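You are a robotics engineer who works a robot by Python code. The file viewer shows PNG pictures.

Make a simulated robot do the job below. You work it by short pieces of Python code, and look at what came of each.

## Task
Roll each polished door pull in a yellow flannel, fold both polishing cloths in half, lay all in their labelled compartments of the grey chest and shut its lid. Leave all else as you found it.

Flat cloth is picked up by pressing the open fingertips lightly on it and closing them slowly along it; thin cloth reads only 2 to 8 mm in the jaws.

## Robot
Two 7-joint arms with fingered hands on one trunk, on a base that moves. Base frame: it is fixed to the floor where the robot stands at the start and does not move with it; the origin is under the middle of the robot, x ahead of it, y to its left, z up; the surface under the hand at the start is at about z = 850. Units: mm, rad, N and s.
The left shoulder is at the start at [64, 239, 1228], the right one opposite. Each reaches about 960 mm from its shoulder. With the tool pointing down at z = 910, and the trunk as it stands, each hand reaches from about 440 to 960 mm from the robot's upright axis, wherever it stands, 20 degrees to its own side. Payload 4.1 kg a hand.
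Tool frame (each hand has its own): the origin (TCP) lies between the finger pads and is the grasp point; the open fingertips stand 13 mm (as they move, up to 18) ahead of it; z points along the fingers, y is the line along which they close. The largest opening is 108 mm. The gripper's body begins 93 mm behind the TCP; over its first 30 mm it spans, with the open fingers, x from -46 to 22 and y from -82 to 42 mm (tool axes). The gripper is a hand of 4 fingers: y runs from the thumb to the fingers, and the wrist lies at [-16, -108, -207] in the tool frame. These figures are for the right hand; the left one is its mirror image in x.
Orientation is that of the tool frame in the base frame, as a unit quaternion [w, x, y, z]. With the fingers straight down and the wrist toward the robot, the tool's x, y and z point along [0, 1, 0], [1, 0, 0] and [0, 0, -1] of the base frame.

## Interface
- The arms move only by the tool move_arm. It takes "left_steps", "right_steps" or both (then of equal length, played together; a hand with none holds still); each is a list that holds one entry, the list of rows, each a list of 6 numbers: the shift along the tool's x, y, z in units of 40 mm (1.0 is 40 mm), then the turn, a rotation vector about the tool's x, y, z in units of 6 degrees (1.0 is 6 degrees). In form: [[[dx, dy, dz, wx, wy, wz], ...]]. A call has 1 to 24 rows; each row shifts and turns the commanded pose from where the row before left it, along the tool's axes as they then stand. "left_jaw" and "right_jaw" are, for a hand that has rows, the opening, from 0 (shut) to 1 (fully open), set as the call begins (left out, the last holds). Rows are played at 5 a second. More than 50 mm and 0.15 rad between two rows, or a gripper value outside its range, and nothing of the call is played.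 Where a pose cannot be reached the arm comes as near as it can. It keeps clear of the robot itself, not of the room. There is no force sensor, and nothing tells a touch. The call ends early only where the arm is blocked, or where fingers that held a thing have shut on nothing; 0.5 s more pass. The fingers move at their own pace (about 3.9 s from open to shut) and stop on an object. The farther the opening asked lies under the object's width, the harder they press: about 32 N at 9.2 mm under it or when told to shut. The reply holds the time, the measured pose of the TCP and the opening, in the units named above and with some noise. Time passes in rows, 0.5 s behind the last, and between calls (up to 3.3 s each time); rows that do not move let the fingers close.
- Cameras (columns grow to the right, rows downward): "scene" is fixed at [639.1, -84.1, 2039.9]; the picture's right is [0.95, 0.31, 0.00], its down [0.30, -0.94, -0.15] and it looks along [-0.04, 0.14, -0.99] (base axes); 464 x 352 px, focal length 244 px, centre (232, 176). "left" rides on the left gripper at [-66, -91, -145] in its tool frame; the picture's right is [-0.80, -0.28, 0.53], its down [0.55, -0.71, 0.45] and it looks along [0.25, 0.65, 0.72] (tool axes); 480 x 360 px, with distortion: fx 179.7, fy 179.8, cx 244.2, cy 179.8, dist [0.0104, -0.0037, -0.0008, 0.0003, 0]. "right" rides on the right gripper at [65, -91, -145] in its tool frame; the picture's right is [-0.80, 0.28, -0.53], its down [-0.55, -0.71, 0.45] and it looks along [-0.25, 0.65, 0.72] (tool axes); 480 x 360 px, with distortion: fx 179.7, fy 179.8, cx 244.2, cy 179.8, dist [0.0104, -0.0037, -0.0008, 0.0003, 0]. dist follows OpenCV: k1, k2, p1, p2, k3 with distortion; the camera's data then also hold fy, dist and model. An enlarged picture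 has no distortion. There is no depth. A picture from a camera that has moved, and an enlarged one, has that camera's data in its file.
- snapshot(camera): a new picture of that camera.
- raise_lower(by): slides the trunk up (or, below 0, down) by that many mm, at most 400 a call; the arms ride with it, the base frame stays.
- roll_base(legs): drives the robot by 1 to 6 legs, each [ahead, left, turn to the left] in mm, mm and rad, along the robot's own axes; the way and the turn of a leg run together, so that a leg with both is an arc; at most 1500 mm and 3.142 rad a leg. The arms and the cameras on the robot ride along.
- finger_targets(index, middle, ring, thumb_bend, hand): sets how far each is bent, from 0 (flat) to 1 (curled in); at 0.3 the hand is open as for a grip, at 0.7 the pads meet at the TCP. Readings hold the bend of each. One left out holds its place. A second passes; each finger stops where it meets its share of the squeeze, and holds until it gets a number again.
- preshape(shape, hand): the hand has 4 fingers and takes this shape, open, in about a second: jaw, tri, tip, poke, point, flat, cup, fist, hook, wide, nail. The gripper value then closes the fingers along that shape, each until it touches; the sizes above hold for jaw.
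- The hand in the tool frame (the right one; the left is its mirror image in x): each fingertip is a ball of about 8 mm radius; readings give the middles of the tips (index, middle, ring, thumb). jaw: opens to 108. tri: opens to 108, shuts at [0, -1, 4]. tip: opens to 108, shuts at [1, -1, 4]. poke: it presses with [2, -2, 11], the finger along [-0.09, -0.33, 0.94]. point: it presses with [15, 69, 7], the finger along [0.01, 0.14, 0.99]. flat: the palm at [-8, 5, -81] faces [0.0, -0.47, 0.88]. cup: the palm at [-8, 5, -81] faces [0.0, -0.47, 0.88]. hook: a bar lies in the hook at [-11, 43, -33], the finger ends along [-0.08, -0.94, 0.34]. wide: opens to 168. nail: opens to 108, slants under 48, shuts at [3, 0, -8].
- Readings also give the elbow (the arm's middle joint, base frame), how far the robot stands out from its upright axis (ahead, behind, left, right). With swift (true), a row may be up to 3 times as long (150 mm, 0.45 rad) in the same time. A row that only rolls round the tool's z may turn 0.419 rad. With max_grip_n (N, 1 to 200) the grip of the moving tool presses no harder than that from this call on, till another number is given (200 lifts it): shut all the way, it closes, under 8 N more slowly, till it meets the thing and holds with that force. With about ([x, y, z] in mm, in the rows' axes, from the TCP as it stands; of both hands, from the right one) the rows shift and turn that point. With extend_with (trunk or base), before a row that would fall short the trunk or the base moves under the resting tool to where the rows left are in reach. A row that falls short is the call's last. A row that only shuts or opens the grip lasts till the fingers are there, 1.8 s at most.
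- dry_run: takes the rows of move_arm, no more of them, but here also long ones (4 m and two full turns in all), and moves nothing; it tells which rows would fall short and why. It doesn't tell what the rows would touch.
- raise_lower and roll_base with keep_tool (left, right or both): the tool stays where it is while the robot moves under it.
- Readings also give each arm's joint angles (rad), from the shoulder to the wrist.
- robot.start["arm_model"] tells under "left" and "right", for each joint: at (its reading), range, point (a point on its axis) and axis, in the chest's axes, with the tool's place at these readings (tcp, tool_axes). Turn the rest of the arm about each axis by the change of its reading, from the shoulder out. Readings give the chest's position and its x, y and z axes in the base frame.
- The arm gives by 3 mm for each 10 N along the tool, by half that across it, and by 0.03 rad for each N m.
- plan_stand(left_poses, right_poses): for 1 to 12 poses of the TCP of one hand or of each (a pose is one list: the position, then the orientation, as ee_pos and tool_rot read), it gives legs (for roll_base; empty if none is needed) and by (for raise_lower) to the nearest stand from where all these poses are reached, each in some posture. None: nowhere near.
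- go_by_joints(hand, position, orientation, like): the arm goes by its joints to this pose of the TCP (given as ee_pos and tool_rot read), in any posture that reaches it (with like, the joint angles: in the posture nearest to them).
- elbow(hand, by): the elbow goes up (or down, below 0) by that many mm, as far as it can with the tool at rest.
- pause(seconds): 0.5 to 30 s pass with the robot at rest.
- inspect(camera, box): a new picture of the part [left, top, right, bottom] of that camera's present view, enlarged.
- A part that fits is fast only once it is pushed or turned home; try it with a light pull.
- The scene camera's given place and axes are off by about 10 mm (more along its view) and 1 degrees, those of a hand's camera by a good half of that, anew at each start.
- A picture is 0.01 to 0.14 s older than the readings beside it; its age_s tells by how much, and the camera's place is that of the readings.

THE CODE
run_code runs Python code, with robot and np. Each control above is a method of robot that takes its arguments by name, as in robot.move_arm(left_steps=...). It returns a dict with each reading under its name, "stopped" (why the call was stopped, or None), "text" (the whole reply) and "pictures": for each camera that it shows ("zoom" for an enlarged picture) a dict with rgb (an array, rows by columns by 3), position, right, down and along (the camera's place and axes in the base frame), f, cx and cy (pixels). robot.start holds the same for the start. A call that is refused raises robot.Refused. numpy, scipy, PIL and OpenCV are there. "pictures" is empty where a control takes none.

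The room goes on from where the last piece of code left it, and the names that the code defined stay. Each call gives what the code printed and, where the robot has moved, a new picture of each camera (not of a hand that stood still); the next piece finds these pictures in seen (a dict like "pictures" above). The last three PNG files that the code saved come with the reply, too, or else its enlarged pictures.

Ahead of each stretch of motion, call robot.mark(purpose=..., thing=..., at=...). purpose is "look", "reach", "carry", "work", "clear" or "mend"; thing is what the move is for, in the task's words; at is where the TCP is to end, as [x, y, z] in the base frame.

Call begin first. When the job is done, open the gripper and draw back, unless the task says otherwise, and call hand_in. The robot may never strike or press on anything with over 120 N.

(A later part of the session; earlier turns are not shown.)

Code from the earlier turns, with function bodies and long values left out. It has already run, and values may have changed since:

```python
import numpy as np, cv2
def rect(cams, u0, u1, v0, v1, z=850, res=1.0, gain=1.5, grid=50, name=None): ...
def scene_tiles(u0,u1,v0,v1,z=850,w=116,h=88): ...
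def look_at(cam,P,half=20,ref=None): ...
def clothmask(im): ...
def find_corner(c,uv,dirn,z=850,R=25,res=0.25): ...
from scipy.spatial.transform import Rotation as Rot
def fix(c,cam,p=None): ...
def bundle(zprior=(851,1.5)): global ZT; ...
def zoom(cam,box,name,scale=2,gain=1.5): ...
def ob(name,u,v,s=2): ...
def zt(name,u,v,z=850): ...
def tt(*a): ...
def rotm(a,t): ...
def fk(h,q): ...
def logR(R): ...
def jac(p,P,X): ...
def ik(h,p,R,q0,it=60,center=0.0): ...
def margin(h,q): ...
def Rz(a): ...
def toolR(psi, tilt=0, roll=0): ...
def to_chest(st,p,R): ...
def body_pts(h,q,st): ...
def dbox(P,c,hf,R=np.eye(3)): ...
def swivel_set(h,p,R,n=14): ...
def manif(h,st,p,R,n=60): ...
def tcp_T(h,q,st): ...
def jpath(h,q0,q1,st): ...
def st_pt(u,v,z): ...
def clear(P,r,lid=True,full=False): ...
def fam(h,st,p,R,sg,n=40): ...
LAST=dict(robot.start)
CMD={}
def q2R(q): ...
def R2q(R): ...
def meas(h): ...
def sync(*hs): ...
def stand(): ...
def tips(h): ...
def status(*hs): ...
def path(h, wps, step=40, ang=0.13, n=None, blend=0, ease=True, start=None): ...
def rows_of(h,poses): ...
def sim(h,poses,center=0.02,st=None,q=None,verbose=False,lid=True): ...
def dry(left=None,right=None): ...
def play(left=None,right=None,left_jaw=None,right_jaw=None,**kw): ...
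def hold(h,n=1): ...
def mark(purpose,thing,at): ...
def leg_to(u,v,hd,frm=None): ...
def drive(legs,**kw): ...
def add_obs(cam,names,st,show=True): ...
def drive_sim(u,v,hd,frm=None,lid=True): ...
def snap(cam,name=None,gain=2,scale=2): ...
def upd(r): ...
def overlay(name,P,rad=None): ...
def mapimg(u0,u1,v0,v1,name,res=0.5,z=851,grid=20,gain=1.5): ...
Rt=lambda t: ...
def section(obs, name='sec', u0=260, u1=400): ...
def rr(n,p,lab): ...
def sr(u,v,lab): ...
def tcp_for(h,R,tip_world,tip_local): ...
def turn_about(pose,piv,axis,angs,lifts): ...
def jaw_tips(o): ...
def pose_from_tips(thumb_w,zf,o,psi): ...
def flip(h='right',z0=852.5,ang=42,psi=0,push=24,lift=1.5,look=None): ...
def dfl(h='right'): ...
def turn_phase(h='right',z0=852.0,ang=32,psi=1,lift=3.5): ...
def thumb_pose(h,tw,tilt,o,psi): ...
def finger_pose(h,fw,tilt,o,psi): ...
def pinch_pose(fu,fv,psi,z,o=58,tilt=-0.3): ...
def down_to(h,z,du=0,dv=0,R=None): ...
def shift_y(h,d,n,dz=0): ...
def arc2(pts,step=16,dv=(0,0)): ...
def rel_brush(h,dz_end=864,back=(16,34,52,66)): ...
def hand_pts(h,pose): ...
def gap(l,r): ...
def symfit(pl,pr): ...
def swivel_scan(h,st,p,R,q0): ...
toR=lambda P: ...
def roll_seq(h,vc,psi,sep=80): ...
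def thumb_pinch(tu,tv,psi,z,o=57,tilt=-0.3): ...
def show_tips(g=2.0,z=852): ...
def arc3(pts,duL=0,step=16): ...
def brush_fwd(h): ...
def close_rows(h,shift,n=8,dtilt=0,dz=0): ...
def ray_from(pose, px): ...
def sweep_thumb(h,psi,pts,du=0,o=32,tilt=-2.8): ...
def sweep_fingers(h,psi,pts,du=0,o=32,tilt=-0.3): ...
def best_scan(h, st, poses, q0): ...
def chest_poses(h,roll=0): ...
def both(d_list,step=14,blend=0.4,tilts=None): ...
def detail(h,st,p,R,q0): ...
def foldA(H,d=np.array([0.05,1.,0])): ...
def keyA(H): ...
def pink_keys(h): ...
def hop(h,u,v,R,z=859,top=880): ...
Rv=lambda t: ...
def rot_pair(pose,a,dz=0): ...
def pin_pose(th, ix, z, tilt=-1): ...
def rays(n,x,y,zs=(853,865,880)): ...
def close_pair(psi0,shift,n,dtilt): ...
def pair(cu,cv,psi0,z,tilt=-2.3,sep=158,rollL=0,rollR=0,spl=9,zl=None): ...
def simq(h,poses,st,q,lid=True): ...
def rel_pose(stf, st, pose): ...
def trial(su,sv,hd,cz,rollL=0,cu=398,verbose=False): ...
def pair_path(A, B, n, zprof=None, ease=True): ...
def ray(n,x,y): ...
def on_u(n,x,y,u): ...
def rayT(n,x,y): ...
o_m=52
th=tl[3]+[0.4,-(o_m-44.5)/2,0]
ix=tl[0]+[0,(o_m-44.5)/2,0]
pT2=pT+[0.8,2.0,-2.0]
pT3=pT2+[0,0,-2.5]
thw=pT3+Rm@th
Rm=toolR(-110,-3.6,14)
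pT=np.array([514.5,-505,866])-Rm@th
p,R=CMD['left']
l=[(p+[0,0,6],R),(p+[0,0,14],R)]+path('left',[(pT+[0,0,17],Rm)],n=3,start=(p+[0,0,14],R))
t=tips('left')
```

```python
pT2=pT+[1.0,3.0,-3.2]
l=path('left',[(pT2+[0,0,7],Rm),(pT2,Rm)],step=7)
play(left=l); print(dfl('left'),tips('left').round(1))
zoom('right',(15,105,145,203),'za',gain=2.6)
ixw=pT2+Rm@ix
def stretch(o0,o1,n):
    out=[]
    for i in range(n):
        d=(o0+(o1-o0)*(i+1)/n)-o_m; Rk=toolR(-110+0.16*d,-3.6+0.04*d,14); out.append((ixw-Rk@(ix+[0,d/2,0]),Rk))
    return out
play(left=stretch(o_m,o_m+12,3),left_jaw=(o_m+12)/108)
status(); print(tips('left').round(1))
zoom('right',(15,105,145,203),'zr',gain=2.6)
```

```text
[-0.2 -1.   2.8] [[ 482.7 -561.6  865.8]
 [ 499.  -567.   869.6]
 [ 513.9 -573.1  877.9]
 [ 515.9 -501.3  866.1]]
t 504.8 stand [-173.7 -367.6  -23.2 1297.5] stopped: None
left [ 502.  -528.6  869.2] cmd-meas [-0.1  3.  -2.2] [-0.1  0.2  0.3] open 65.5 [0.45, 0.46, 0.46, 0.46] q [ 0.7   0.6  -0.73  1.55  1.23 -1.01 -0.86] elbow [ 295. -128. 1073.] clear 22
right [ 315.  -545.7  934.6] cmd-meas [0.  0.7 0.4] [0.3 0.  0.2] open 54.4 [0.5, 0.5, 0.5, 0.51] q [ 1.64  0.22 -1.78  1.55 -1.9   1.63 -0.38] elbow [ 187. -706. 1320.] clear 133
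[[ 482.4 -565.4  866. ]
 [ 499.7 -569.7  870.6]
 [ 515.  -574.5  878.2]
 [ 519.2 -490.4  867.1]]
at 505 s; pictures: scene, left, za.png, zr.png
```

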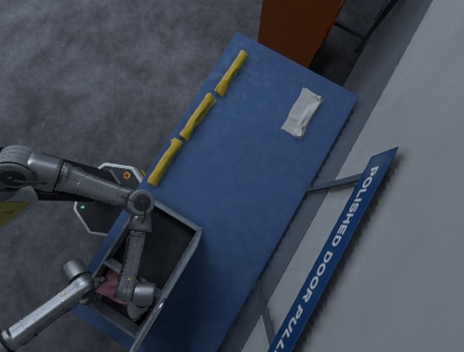

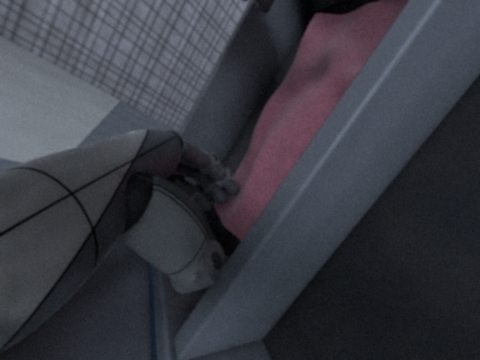

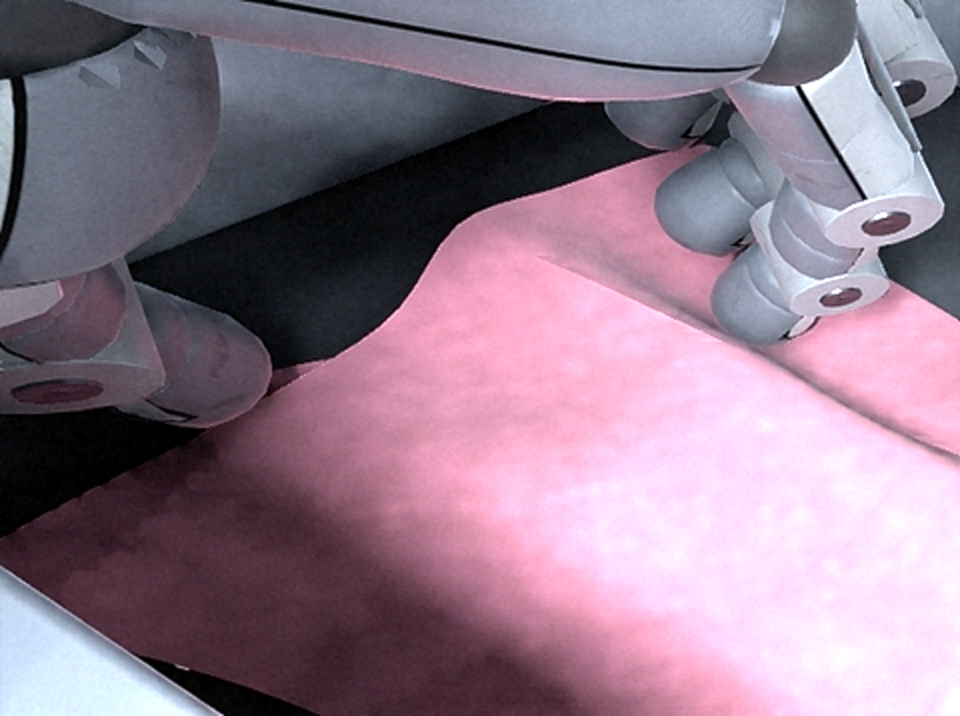

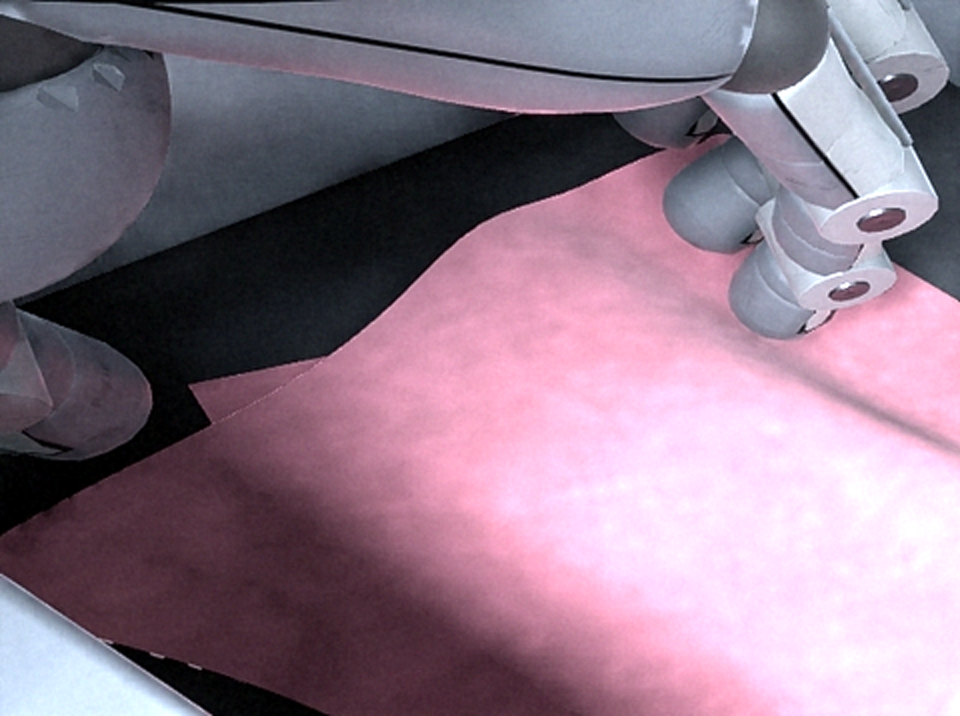

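```python
pm,Rme=meas('left'); tl=(tips('left')-pm)@Rme; print(tl.round(1))
def pose_from_tips(thw,ixw,roll,dz=0):
    # left hand pose whose thumb and index tips stand at thw and ixw
    from scipy.optimize import least_squares
    def T(o): return np.array([2.4+0.05*(o-44.5),-(o/2+7.6),2.9]),np.array([-9.3,o/2+7.3,3.8])
    def f(x):
        R=toolR(x[3],x[4],roll); a,b=T(x[5]); return np.r_[x[:3]+R@a-thw,x[:3]+R@b-ixw]
    x=least_squares(f,np.r_[(np.array(thw)+ixw)/2,-110,-3,50]).x
    return (x[:3]+[0,0,dz],toolR(x[3],x[4],roll)),x[5],x[3:5]
I0=np.array([482.4,-565.4,863.5])
A,oa,_=pose_from_tips([519,-491,873],I0+[0,0,1],14); B,ob_,ang=pose_from_tips([514.8,-503.3,872],I0+[0,0,1],14); C,oc,ang2=pose_from_tips([514.8,-503.3,863.5],I0,14)
print(oa,ob_,ang,oc,ang2)
sim('left',[A,B,C],center=0,verbose=True)
```

```text
[[ -8.1  40.9   3.4]
 [ 10.3  39.8   3.3]
 [ 27.7  39.9  -0.2]
 [  4.2 -41.7   1. ]]
67.44867001020924 54.474356097316196 [-108.00467978    3.04152654] 54.07131674924954 [-108.02089867   -3.16971655]
[ 502. -529.  873.] [ 0.75  0.59 -0.79  1.54  1.14 -1.07 -0.78] ez 1082 clr 26 0.0
[ 501. -535.  872.] [ 0.75  0.57 -0.79  1.53  1.14 -1.07 -0.78] ez 1082 clr 27 0.0
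[ 501. -535.  868.] [ 0.71  0.58 -0.74  1.52  1.23 -1.   -0.87] ez 1073 clr 20 0.0
left sim rows 3 err 0.0 min clear 20.0 min margin 0.94 q end [ 0.71  0.58 -0.74  1.52  1.23 -1.   -0.87]
at 505 s; pictures: none, as the robot has not moved
```

```python
mark('mend','pink polishing cloth',C[0])
play(left=[A]); play(left=[B,B],left_jaw=54.5/108)
print(tips('left').round(1),LAST['left_opening'])
zoom('right',(15,105,145,203),'za',gain=2.6); t=tips('left'); overlay('za',[np.r_[t[3][:2],859]],rad=2); overlay('za',t,rad=8)
```

```text
[[ 483.9 -565.1  865.3]
 [ 500.4 -572.5  870.3]
 [ 516.6 -575.2  878.5]
 [ 514.3 -505.8  873.4]] 52.7
at 506 s; pictures: scene, left, za.png
```

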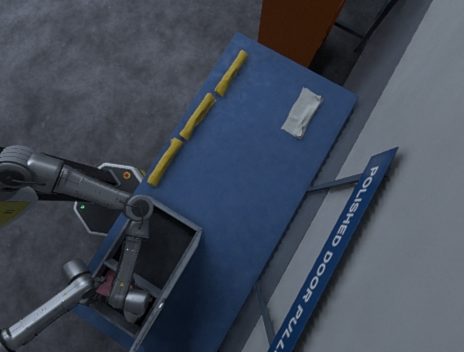

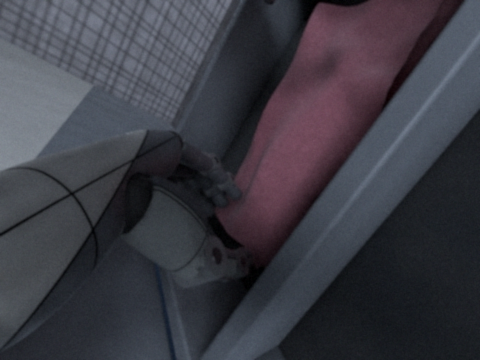

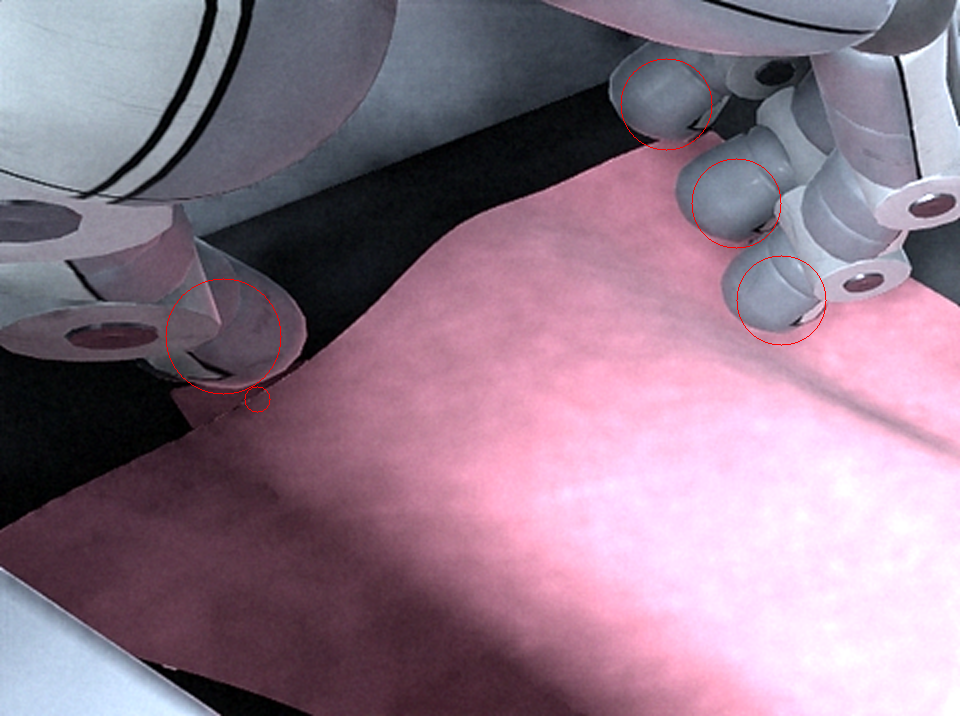

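```python
T0=np.array([516.2,-499.8,863.5])
C,oc,ang2=pose_from_tips(T0,I0+[0,0,-0.3],14); print(oc,ang2)
# keep the present opening: shift the whole hand so that the thumb lands on T0
Cp=(C[0]+Rz(np.radians(ang2[0]))@np.array([-(oc-54.3)/2,0,0]),C[1])
play(left=[(Cp[0]+[0,0,2],Rot.from_matrix([B[1],C[1]]).mean().as_matrix()),Cp])
print(dfl('left'),tips('left').round(1))
zoom('right',(15,105,145,203),'za',gain=2.6)
def draw(d0,d1,n):
    out=[]
    for i in range(n):
        d=d0+(d1-d0)*(i+1)/n; Rk=toolR(ang2[0],ang2[1]+0.04*d,14)
        a0=np.array([2.9,-34.7,2.9]); out.append((Cp[0]+Cp[1]@a0-Rk@(a0+[0.05*d,-d/2-0.07*d,0]),Rk))
    return out
play(left=draw(0,13,3),left_jaw=(52+12)/108)
status(); print(tips('left').round(1))
zoom('right',(15,105,145,203),'zr',gain=2.6)
```

```text
57.84701802549122 [-108.07231621   -2.80543435]
[ 0.2 -1.1  2.3] [[ 483.9 -565.5  864.5]
 [ 501.9 -569.3  870. ]
 [ 516.3 -573.5  878.9]
 [ 515.8 -500.5  865. ]]
t 508.5 stand [-173.7 -366.8  -23.2 1297.5] stopped: None
left [ 498.7 -539.4  869.4] cmd-meas [ 0.4  0.9 -2.2] [ 0.2 -0.  -0.1] open 65.3 [0.46, 0.46, 0.47, 0.45] q [ 0.72  0.58 -0.75  1.54  1.2  -1.02 -0.83] elbow [ 296. -138. 1073.] clear 25
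right [ 315.1 -545.1  934.7] cmd-meas [-0.1  0.1  0.3] [0.3 0.  0.2] open 54.4 [0.5, 0.5, 0.5, 0.51] q [ 1.64  0.22 -1.78  1.55 -1.9   1.63 -0.38] elbow [ 187. -706. 1320.] clear 133
[[ 479.9 -574.5  865.2]
 [ 496.  -579.7  869.1]
 [ 512.3 -585.1  878.3]
 [ 515.5 -501.4  865.6]]
at 508 s; pictures: scene, left, za.png, zr.png
```

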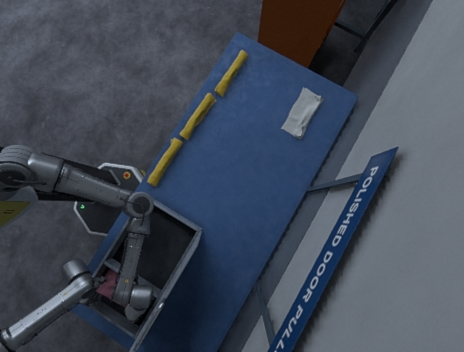

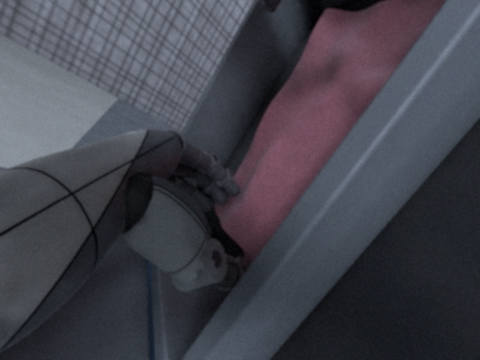

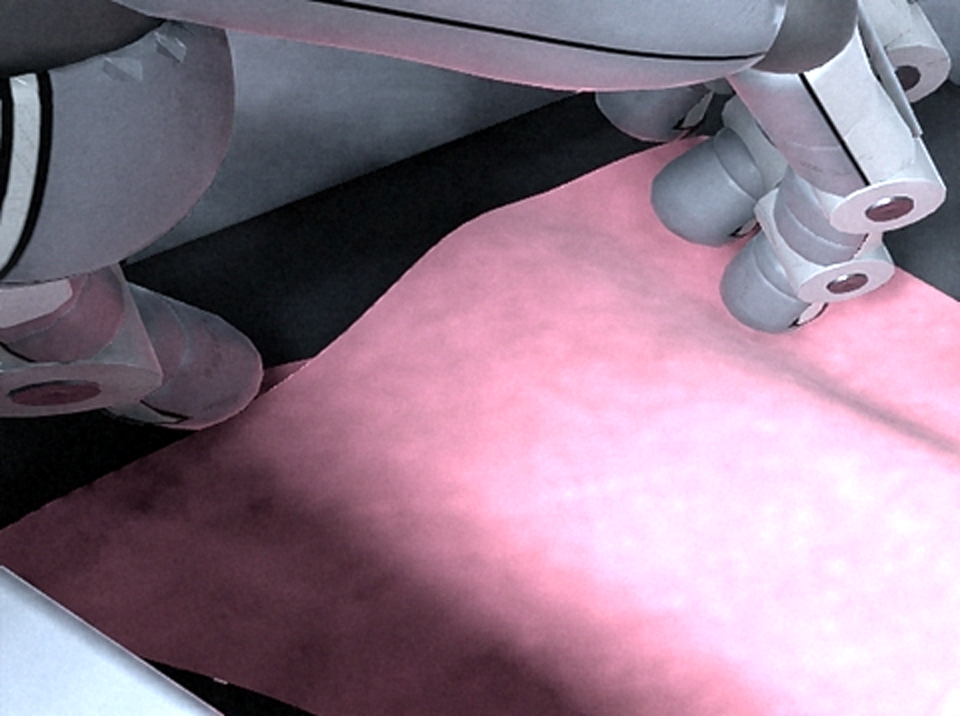

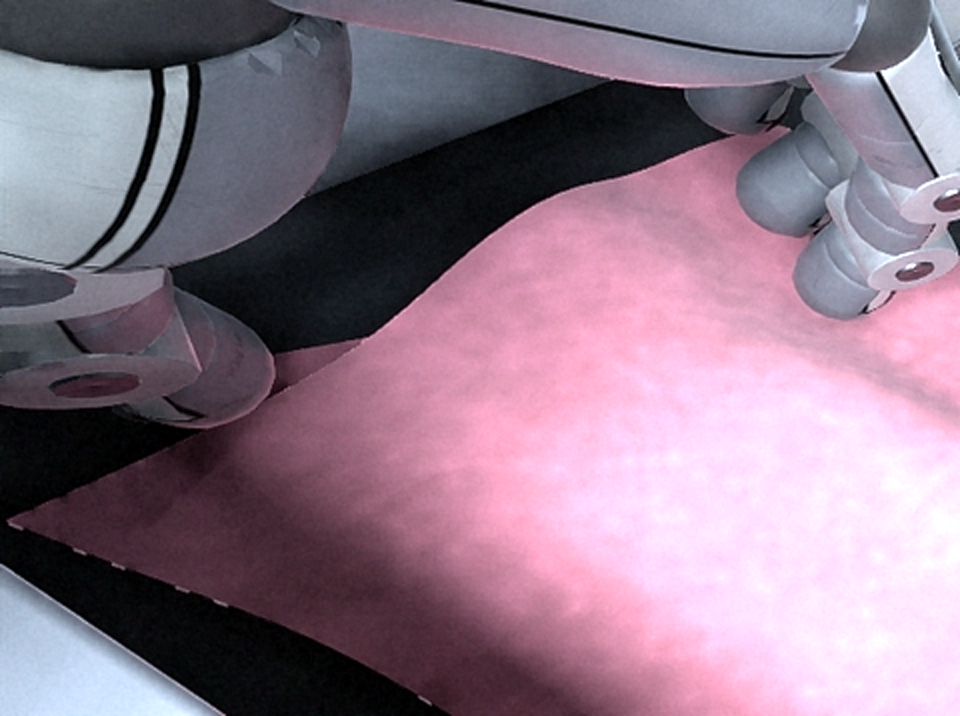

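```python
print('topL',zt('zr',8,522,860))
play(left=draw(13,25,3),left_jaw=(52+24)/108)
status(); print(tips('left').round(1))
zoom('right',(15,105,175,225),'zr',gain=2.6)
```

```text
topL [ 513.  -476.4  860. ]
t 509.6 stand [-173.4 -366.8  -23.2 1297.5] stopped: None
left [ 496.6 -545.9  868.8] cmd-meas [-0.2  1.1 -1.9] [ 0.3 -0.2 -0.1] open 78.5 [0.41, 0.42, 0.42, 0.4] q [ 0.73  0.56 -0.76  1.53  1.18 -1.02 -0.82] elbow [ 298. -144. 1073.] clear 28
right [ 315.1 -545.1  934.7] cmd-meas [-0.1  0.1  0.3] [0.3 0.  0.2] open 54.4 [0.5, 0.5, 0.5, 0.51] q [ 1.64  0.22 -1.78  1.55 -1.9   1.63 -0.38] elbow [ 188. -707. 1320.] clear 133
[[ 475.8 -589.3  864.1]
 [ 493.1 -592.3  869.2]
 [ 508.1 -597.6  877.1]
 [ 515.7 -502.7  865.7]]
at 510 s; pictures: scene, left, zr.png
```

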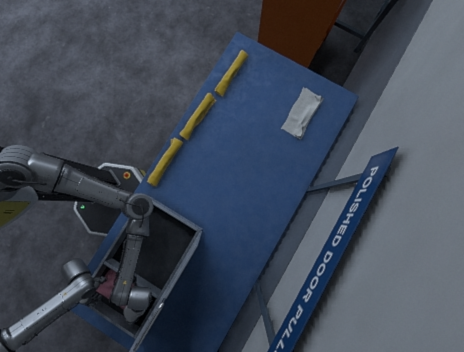

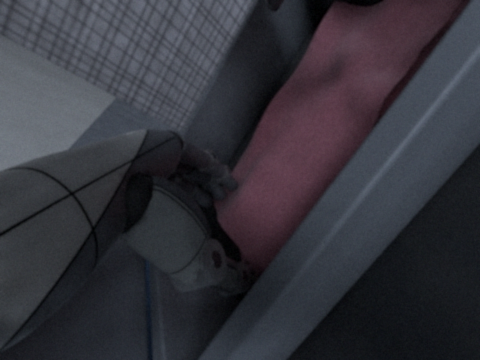

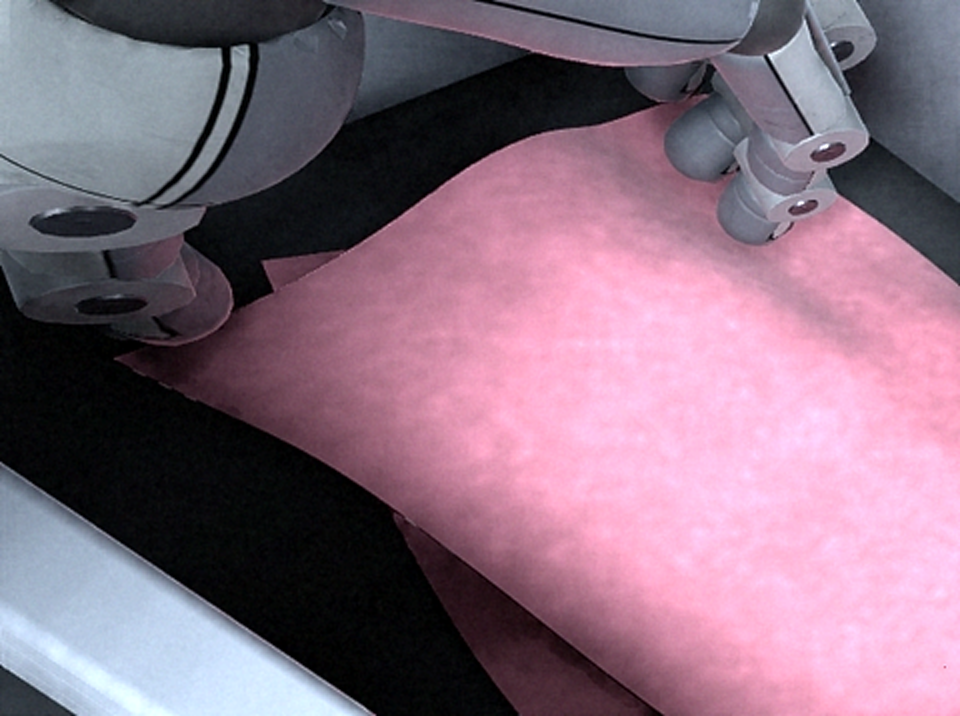

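```python
print('topL',zt('zr',114,358,859),'botL',zt('zr',262,260,859),zt('zr',262,260,863),'cross',zt('zr',395,515,859))
snap('right',gain=2.4); mapimg(260,560,-650,-440,'m',res=0.35,z=862,gain=2.2)
```

```text
topL [ 516.6 -493.2  859. ] botL [ 521.9 -520.5  859. ] [ 518.8 -519.1  863. ] cross [ 466.5 -497.6  859. ]
at 511 s; pictures: right.png, m.png
```

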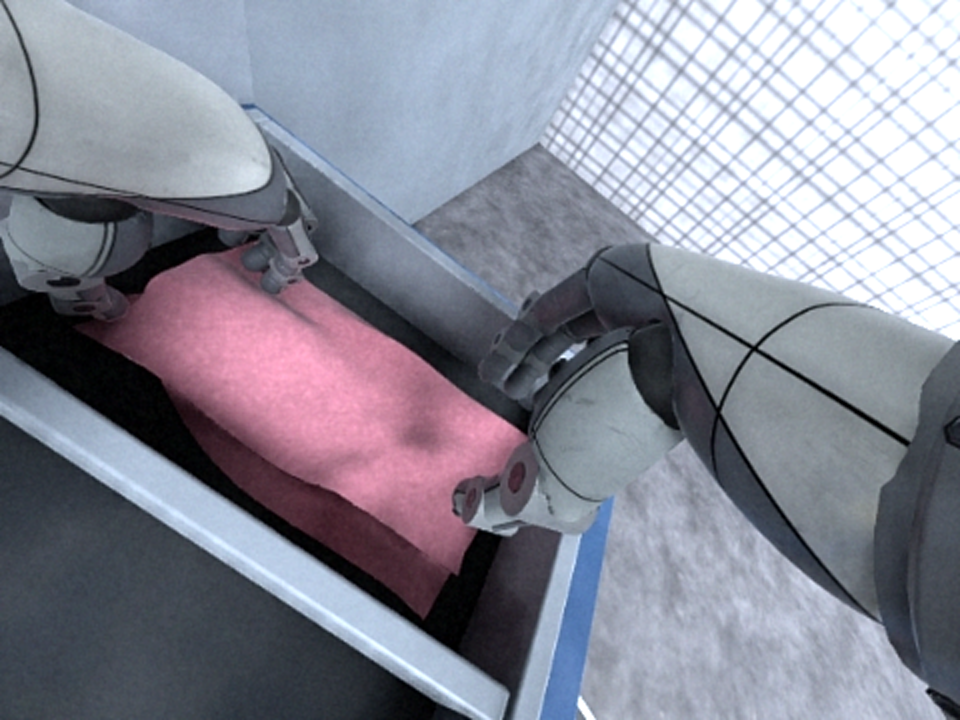

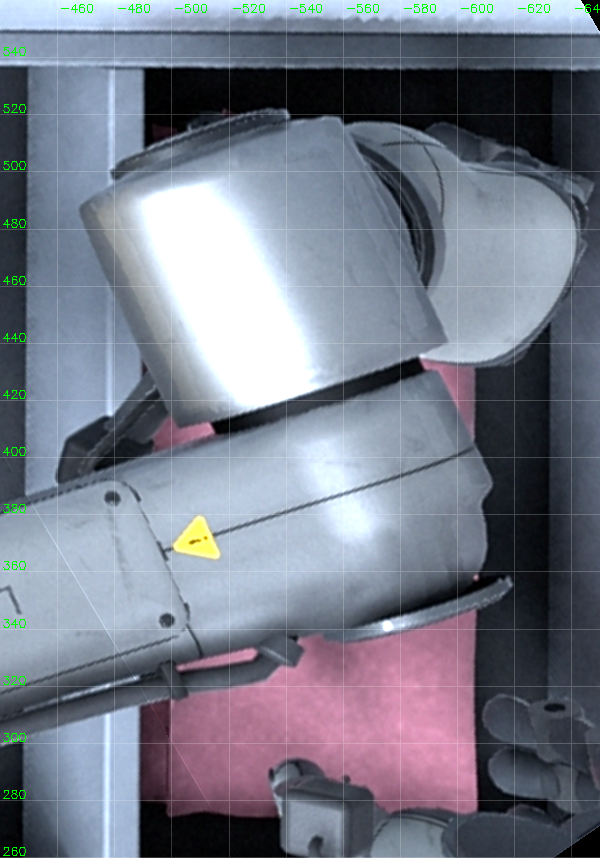

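```python
zoom('right',(15,105,175,225),'zr',gain=2.6)
```

```text
at 511 s; pictures: zr.png
```

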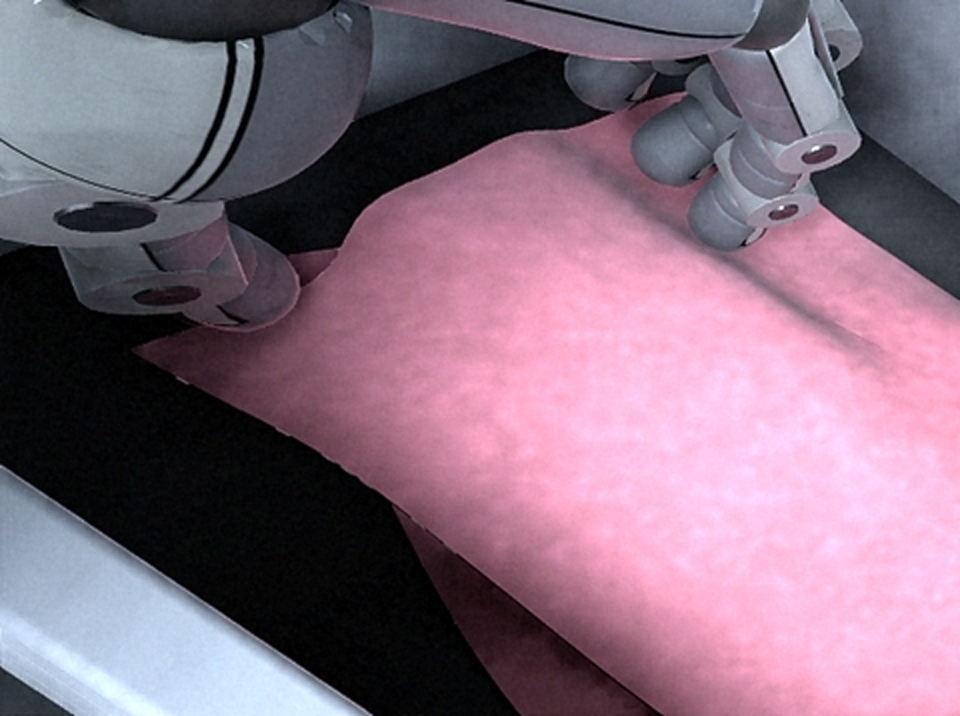

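```python
p,R=CMD['left']
l=path('left',[(p+[0,0,14],R),(p+[-8,2,40],R),(np.array([473,-535,965.]),toolR(-99,-2,6))],step=18,blend=0.3)
print(gap(l,hold('right',1)).min()); sim('left',l,center=0)
mark('clear','pink polishing cloth',l[-1][0])
play(left=l)
status()
zoom('right',(15,105,175,225),'zr',gain=2.6); snap('left',gain=2.4)
```

```text
20.0
left sim rows 7 err 0.0 min clear 27.0 min margin 0.78 q end [ 0.77  0.64 -0.68  1.73  1.2  -1.2  -0.45]
t 512.5 stand [-172.9 -367.1  -23.2 1297.5] stopped: None
left [ 472.9 -535.9  965.7] cmd-meas [ 0.1  0.9 -0.7] [-0.1 -0.1 -0.1] open 78.3 [0.42, 0.42, 0.42, 0.41] q [ 0.78  0.64 -0.68  1.75  1.2  -1.2  -0.43] elbow [ 315. -127. 1103.] clear 53
right [ 315.3 -545.4  934.6] cmd-meas [-0.3  0.4  0.4] [0.3 0.  0.2] open 54.4 [0.5, 0.5, 0.5, 0.51] q [ 1.64  0.22 -1.78  1.55 -1.9   1.63 -0.38] elbow [ 188. -707. 1321.] clear 133
at 512 s; pictures: scene, left, zr.png, left.png
```

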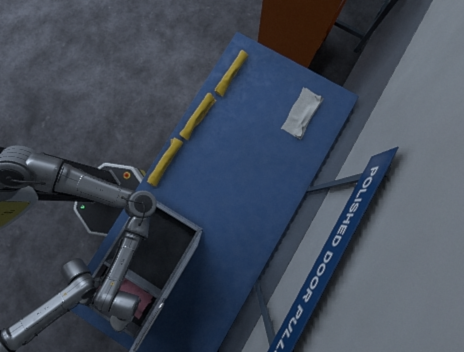

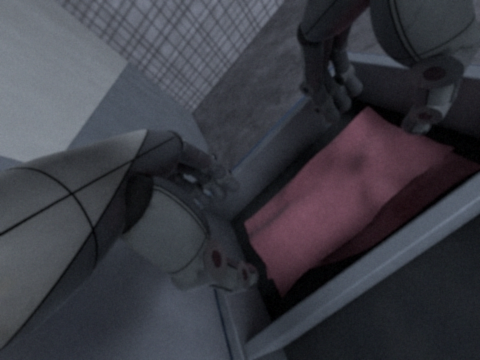

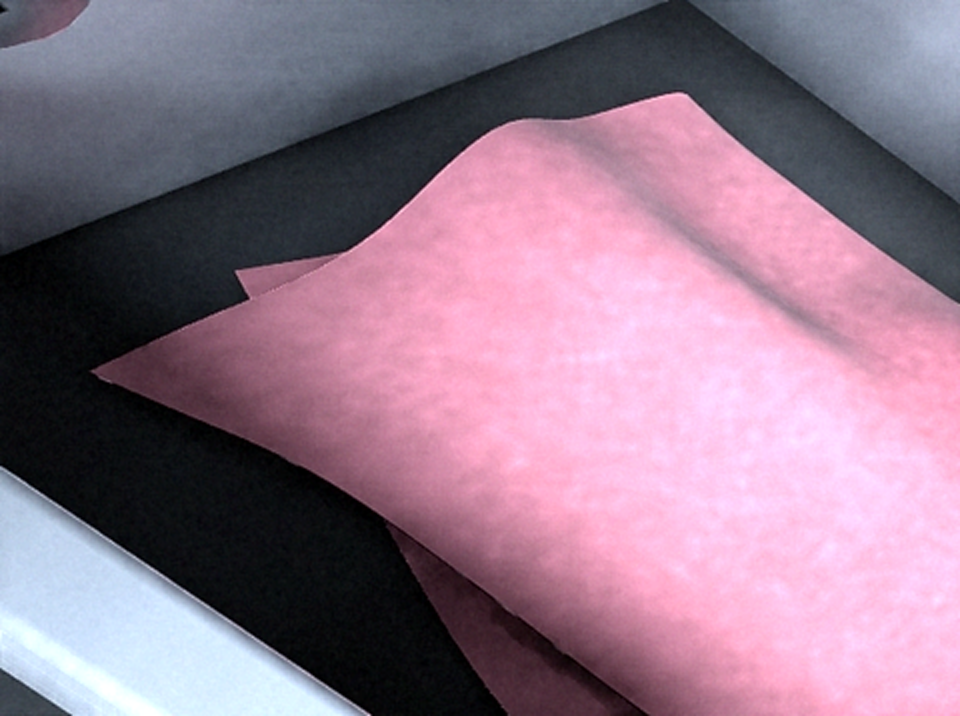

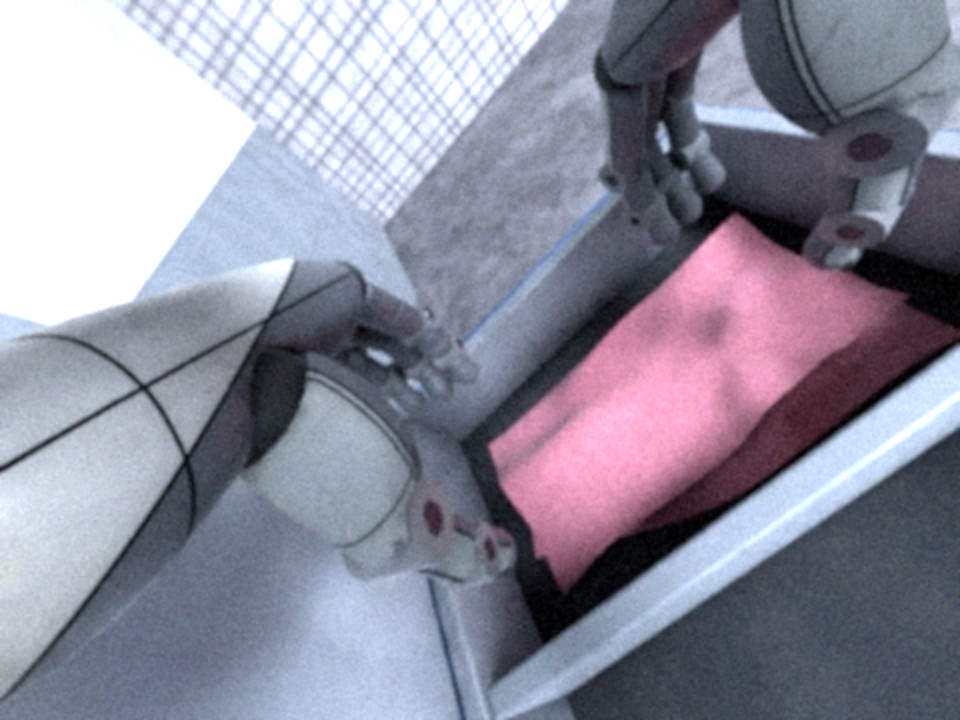

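```python
a=tt(('left',564,594),('zr',90,371)); b=tt(('left',534,556),('zr',235,270)); print(a,b,np.linalg.norm(a[0]-b[0]))
print('foldL',tt(('left',488,444),('zr',682,93)))
snap('right',gain=2.4); print('topR',zt('left',909,295,864),'botR',zt('left',958,333,860))
```

```text
(array([ 512.3, -488.8,  864.3]), array([0.1, 0.1])) (array([ 520.2, -516.2,  862.1]), array([0.7, 0.7])) 28.600874112516262
foldL (array([ 511.5, -605.5,  866. ]), array([0.7, 0.7]))
topR [ 276.1 -500.1  864. ] botR [ 282.1 -476.8  860. ]
at 512 s; pictures: right.png
```

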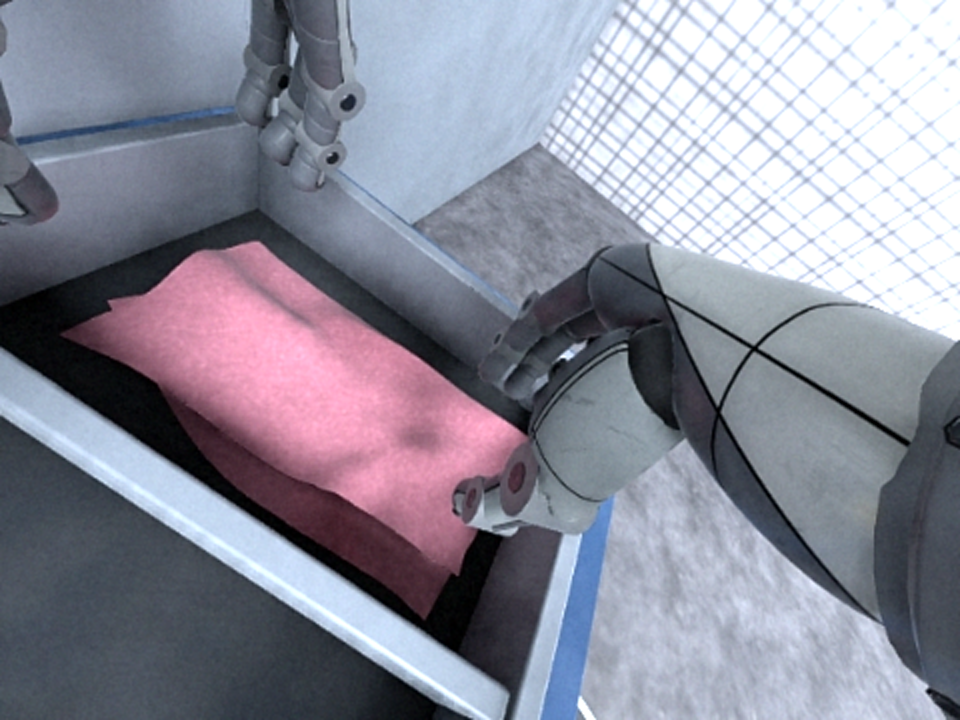

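```python
mapimg(160,360,-90,360,'m1',res=0.45,z=875,gain=1.8); mapimg(160,360,340,800,'m2',res=0.45,z=875,gain=1.8); mapimg(230,600,-470,-90,'m3',res=0.45,z=923,gain=2.0)
```

```text
at 512 s; pictures: m1.png, m2.png, m3.png
```

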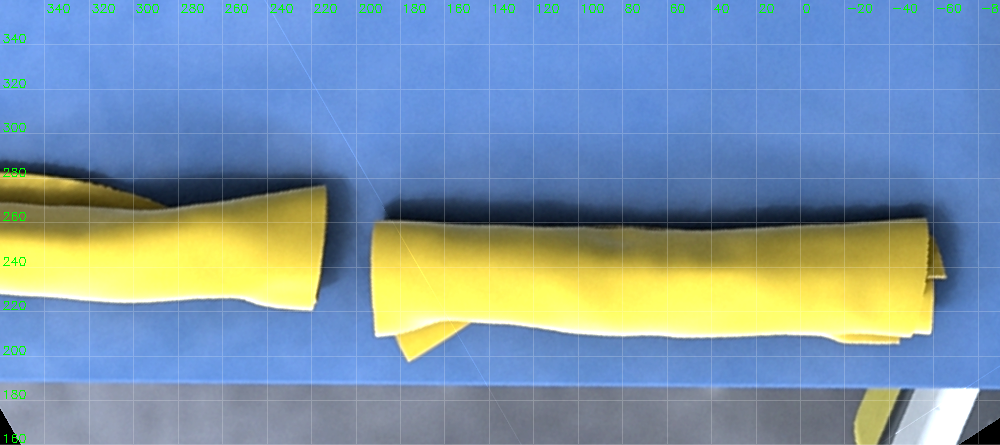

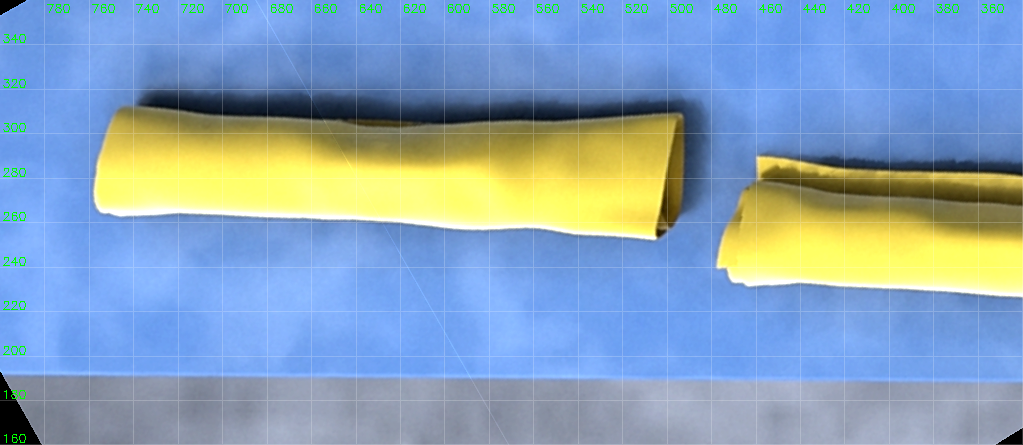

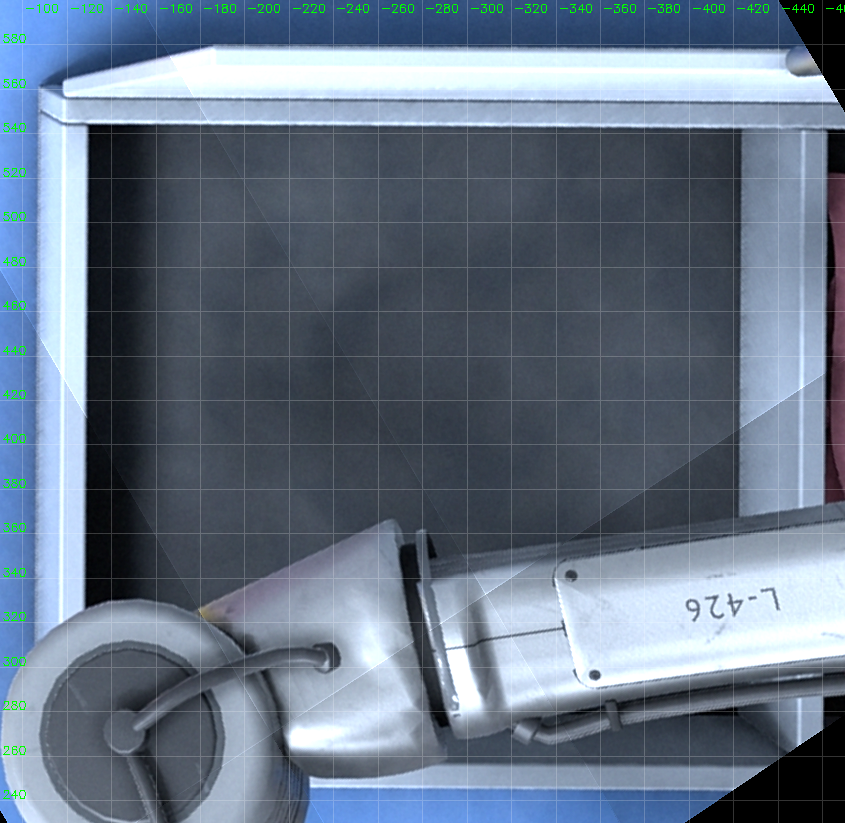

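```python
st0=stand(); G={'right':(247,345,-2.3),'left':(281,625,-2.3)}
def plan_rolls(SP,SC,zc=990,verbose=False):
    SP=(SP[0],SP[1],np.radians(SP[2]),st0[3]); SC=(SC[0],SC[1],np.radians(SC[2]),st0[3]); res={}
    for h in('left','right'):
        g=G[h]; R=toolR(g[2]); top=(np.array([g[0],g[1],zc]),R)
        ps=path(h,[(np.r_[CMD[h][0][:2]+[-10,5],1000],None),rel_pose(SP,st0,top)],step=35,ang=0.12)
        q,o1=simq(h,ps,st0,LAST[h+'_joint angles'])
        q,o2=simq(h,[(np.array([g[0],g[1],z]),R) for z in(zc,930,870,930,1020)],SP,q)
        a=rel_pose(SP,SC,(np.array([g[0],g[1],1020.]),R))
        uf=328 if h=='right' else 400
        def lay(uf): return [(np.array([uf+50,-290,1010.]),toolR(0,-15)),(np.array([uf+45,-290,920.]),toolR(0,-20)),(np.array([uf,-290,880.]),toolR(0,0)),(np.array([uf,-290,1000.]),toolR(0,0))]
        q,o3=simq(h,path(h,lay(uf),start=a,step=40),SC,q)
        o4=None
        if h=='left':
            W=[(np.array([233,66,990.]),toolR(0)),(np.array([233,66,870.]),toolR(0)),(np.array([233,66,1010.]),toolR(0))]+lay(472)
            q,o4=simq(h,path(h,W,start=lay(uf)[-1],step=40),SC,q)
        res[h]=[tuple(float(x) for x in o) for o in(o1,o2,o3,o4) if o is not None]+[a[0].round().tolist()]
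    return res
for SP in [(-220,240,0),(-220,150,10),(-200,100,20),(-260,240,0)]:
    for SC in [(-180,-250,0),(-200,-200,-10),(-220,-300,0)]:
        print(SP,SC); r_=plan_rolls(SP,SC); print('   L',r_['left']); print('   R',r_['right'])
```

```text
(-220, 240, 0) (-180, -250, 0)
   L [(0.001, 56.0, 0.17), (0.001, 142.0, 0.14), (0.0, 51.0, 0.11), (0.237, 34.0, 0.01), [321.0, 135.0, 1020.0]]
   R [(0.001, 145.0, 0.33), (0.001, 142.0, 0.51), (0.0, 80.0, 0.19), [287.0, -145.0, 1020.0]]
(-220, 240, 0) (-200, -200, -10)
   L [(0.001, 56.0, 0.17), (0.001, 142.0, 0.14), (0.0, 45.0, 0.1), (0.266, 38.0, 0.01), [360.0, 92.0, 1020.0]]
   R [(0.001, 145.0, 0.33), (0.001, 142.0, 0.51), (0.0, 81.0, 0.12), [278.0, -178.0, 1020.0]]
(-220, 240, 0) (-220, -300, 0)
   L [(0.001, 56.0, 0.17), (0.001, 142.0, 0.14), (0.0, 60.0, 0.13), (0.021, 48.0, 0.01), [281.0, 85.0, 1020.0]]
   R [(0.001, 145.0, 0.33), (0.001, 142.0, 0.51), (0.0, 81.0, 0.24), [247.0, -195.0, 1020.0]]
(-220, 150, 10) (-180, -250, 0)
   L [(0.001, 56.0, 0.4), (0.001, 142.0, 0.37), (0.0, 50.0, 0.13), (0.229, 35.0, 0.01), [396.0, 131.0, 1020.0]]
   R [(0.001, 146.0, 0.34), (0.001, 142.0, 0.48), (0.0, 80.0, 0.18), [314.0, -139.0, 1020.0]]
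(-220, 150, 10) (-200, -200, -10)
   L [(0.001, 56.0, 0.4), (0.001, 142.0, 0.37), (0.0, 44.0, 0.1), (0.26, 39.0, 0.01), [433.0, 75.0, 1020.0]]
   R [(0.001, 146.0, 0.34), (0.001, 142.0, 0.48), (0.0, 81.0, 0.12), [306.0, -176.0, 1020.0]]
(-220, 150, 10) (-220, -300, 0)
   L [(0.001, 56.0, 0.4), (0.001, 142.0, 0.37), (0.0, 59.0, 0.22), (0.02, 47.0, 0.01), [356.0, 81.0, 1020.0]]
   R [(0.001, 146.0, 0.34), (0.001, 142.0, 0.48), (0.0, 81.0, 0.26), [274.0, -189.0, 1020.0]]
(-200, 100, 20) (-180, -250, 0)
   L [(0.001, 44.0, 0.54), (0.001, 142.0, 0.52), (0.0, 50.0, 0.13), (0.223, 35.0, 0.01), [452.0, 79.0, 1020.0]]
   R [(0.001, 145.0, 0.33), (0.001, 142.0, 0.53), (0.0, 81.0, 0.19), [324.0, -173.0, 1020.0]]
(-200, 100, 20) (-200, -200, -10)
   L [(0.001, 44.0, 0.54), (0.001, 142.0, 0.52), (0.0, 43.0, 0.1), (0.257, 39.0, 0.01), [479.0, 14.0, 1020.0]]
   R [(0.001, 145.0, 0.33), (0.001, 142.0, 0.53), (0.0, 81.0, 0.12), [310.0, -211.0, 1020.0]]
(-200, 100, 20) (-220, -300, 0)
   L [(0.001, 44.0, 0.54), (0.001, 142.0, 0.52), (0.0, 57.0, 0.21), (0.019, 46.0, 0.01), [412.0, 29.0, 1020.0]]
   R [(0.001, 145.0, 0.33), (0.001, 142.0, 0.53), (0.0, 81.0, 0.26), [284.0, -223.0, 1020.0]]
(-260, 240, 0) (-180, -250, 0)
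   L [(0.001, 56.0, 0.28), (0.001, 142.0, 0.25), (0.0, 51.0, 0.13), (0.234, 35.0, 0.01), [361.0, 135.0, 1020.0]]
   R [(0.001, 145.0, 0.33), (0.001, 142.0, 0.54), (0.0, 81.0, 0.17), [327.0, -145.0, 1020.0]]
(-260, 240, 0) (-200, -200, -10)
   L [(0.001, 56.0, 0.28), (0.001, 142.0, 0.25), (0.0, 45.0, 0.1), (0.264, 38.0, 0.01), [400.0, 85.0, 1020.0]]
   R [(0.001, 145.0, 0.33), (0.001, 142.0, 0.54), (0.0, 81.0, 0.1), [318.0, -185.0, 1020.0]]
(-260, 240, 0) (-220, -300, 0)
   L [(0.001, 56.0, 0.28), (0.001, 142.0, 0.25), (0.0, 58.0, 0.22), (0.02, 48.0, 0.01), [321.0, 85.0, 1020.0]]
   R [(0.001, 145.0, 0.33), (0.001, 142.0, 0.54), (0.0, 80.0, 0.26), [287.0, -195.0, 1020.0]]
at 512 s; pictures: none, as the robot has not moved
```

```python
for SP in [(-230,130,14),(-220,80,20)]:
    for SC in [(-280,-290,0),(-250,-330,10),(-230,-350,15),(-270,-300,10),(-220,-280,15),(-200,-330,20)]:
        print(SP,SC); r_=plan_rolls(SP,SC); print('   L',r_['left']); print('   R',r_['right'])
```

```text
(-230, 130, 14) (-280, -290, 0)
   L [(0.001, 54.0, 0.5), (0.001, 142.0, 0.47), (0.0, 64.0, 0.34), (0.0, 61.0, 0.15), [336.0, 67.0, 1020.0]]
   R [(0.001, 147.0, 0.33), (0.001, 142.0, 0.52), (0.0, 80.0, 0.25), [235.0, -197.0, 1020.0]]
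(-230, 130, 14) (-250, -330, 10)
   L [(0.001, 54.0, 0.5), (0.001, 142.0, 0.47), (0.0, 66.0, 0.37), (0.0, 62.0, 0.21), [294.0, 128.0, 1020.0]]
   R [(0.001, 147.0, 0.33), (0.001, 142.0, 0.52), (0.0, 81.0, 0.27), [241.0, -149.0, 1020.0]]
(-230, 130, 14) (-230, -350, 15)
   L [(0.001, 54.0, 0.5), (0.001, 142.0, 0.47), (0.0, 64.0, 0.37), (0.0, 61.0, 0.23), [272.0, 154.0, 1020.0]]
   R [(0.001, 147.0, 0.33), (0.001, 142.0, 0.52), (0.0, 80.0, 0.32), [243.0, -127.0, 1020.0]]
(-230, 130, 14) (-270, -300, 10)
   L [(0.001, 54.0, 0.5), (0.001, 142.0, 0.47), (0.0, 62.0, 0.41), (0.0, 63.0, 0.23), [274.0, 158.0, 1020.0]]
   R [(0.001, 147.0, 0.33), (0.001, 142.0, 0.52), (0.0, 81.0, 0.23), [221.0, -119.0, 1020.0]]
(-230, 130, 14) (-220, -280, 15)
   L [(0.001, 54.0, 0.5), (0.001, 142.0, 0.47), (0.0, 63.0, 0.35), (0.0, 62.0, 0.13), [282.0, 224.0, 1020.0]]
   R [(0.001, 147.0, 0.33), (0.001, 142.0, 0.52), (0.0, 81.0, 0.2), [253.0, -57.0, 1020.0]]
(-230, 130, 14) (-200, -330, 20)
   L [(0.001, 54.0, 0.5), (0.001, 142.0, 0.47), (0.0, 64.0, 0.35), (0.0, 61.0, 0.18), [256.0, 216.0, 1020.0]]
   R [(0.001, 147.0, 0.33), (0.001, 142.0, 0.52), (0.0, 81.0, 0.29), [252.0, -66.0, 1020.0]]
(-220, 80, 20) (-280, -290, 0)
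   L [(0.001, 16.0, 0.61), (0.001, 142.0, 0.62), (0.0, 63.0, 0.34), (0.0, 61.0, 0.15), [377.0, 51.0, 1020.0]]
   R [(0.001, 145.0, 0.33), (0.001, 142.0, 0.52), (0.0, 81.0, 0.24), [249.0, -201.0, 1020.0]]
(-220, 80, 20) (-250, -330, 10)
   L [(0.001, 16.0, 0.61), (0.001, 142.0, 0.62), (0.0, 64.0, 0.36), (0.0, 61.0, 0.21), [338.0, 120.0, 1020.0]]
   R [(0.001, 145.0, 0.33), (0.001, 142.0, 0.52), (0.0, 81.0, 0.28), [256.0, -150.0, 1020.0]]
(-220, 80, 20) (-230, -350, 15)
   L [(0.001, 16.0, 0.61), (0.001, 142.0, 0.62), (0.0, 65.0, 0.37), (0.0, 61.0, 0.23), [317.0, 149.0, 1020.0]]
   R [(0.001, 145.0, 0.33), (0.001, 142.0, 0.52), (0.0, 80.0, 0.31), [258.0, -127.0, 1020.0]]
(-220, 80, 20) (-270, -300, 10)
   L [(0.001, 16.0, 0.61), (0.001, 142.0, 0.62), (0.0, 64.0, 0.41), (0.0, 63.0, 0.24), [318.0, 150.0, 1020.0]]
   R [(0.001, 145.0, 0.33), (0.001, 142.0, 0.52), (0.0, 81.0, 0.24), [236.0, -120.0, 1020.0]]
(-220, 80, 20) (-220, -280, 15)
   L [(0.001, 16.0, 0.61), (0.001, 142.0, 0.62), (0.0, 64.0, 0.35), (0.0, 62.0, 0.13), [327.0, 219.0, 1020.0]]
   R [(0.001, 145.0, 0.33), (0.001, 142.0, 0.52), (0.0, 81.0, 0.2), [268.0, -57.0, 1020.0]]
(-220, 80, 20) (-200, -330, 20)
   L [(0.001, 16.0, 0.61), (0.001, 142.0, 0.62), (0.0, 65.0, 0.35), (0.0, 60.0, 0.18), [301.0, 215.0, 1020.0]]
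   R [(0.001, 145.0, 0.33), (0.001, 142.0, 0.52), (0.0, 80.0, 0.29), [267.0, -65.0, 1020.0]]
at 512 s; pictures: none, as the robot has not moved
```

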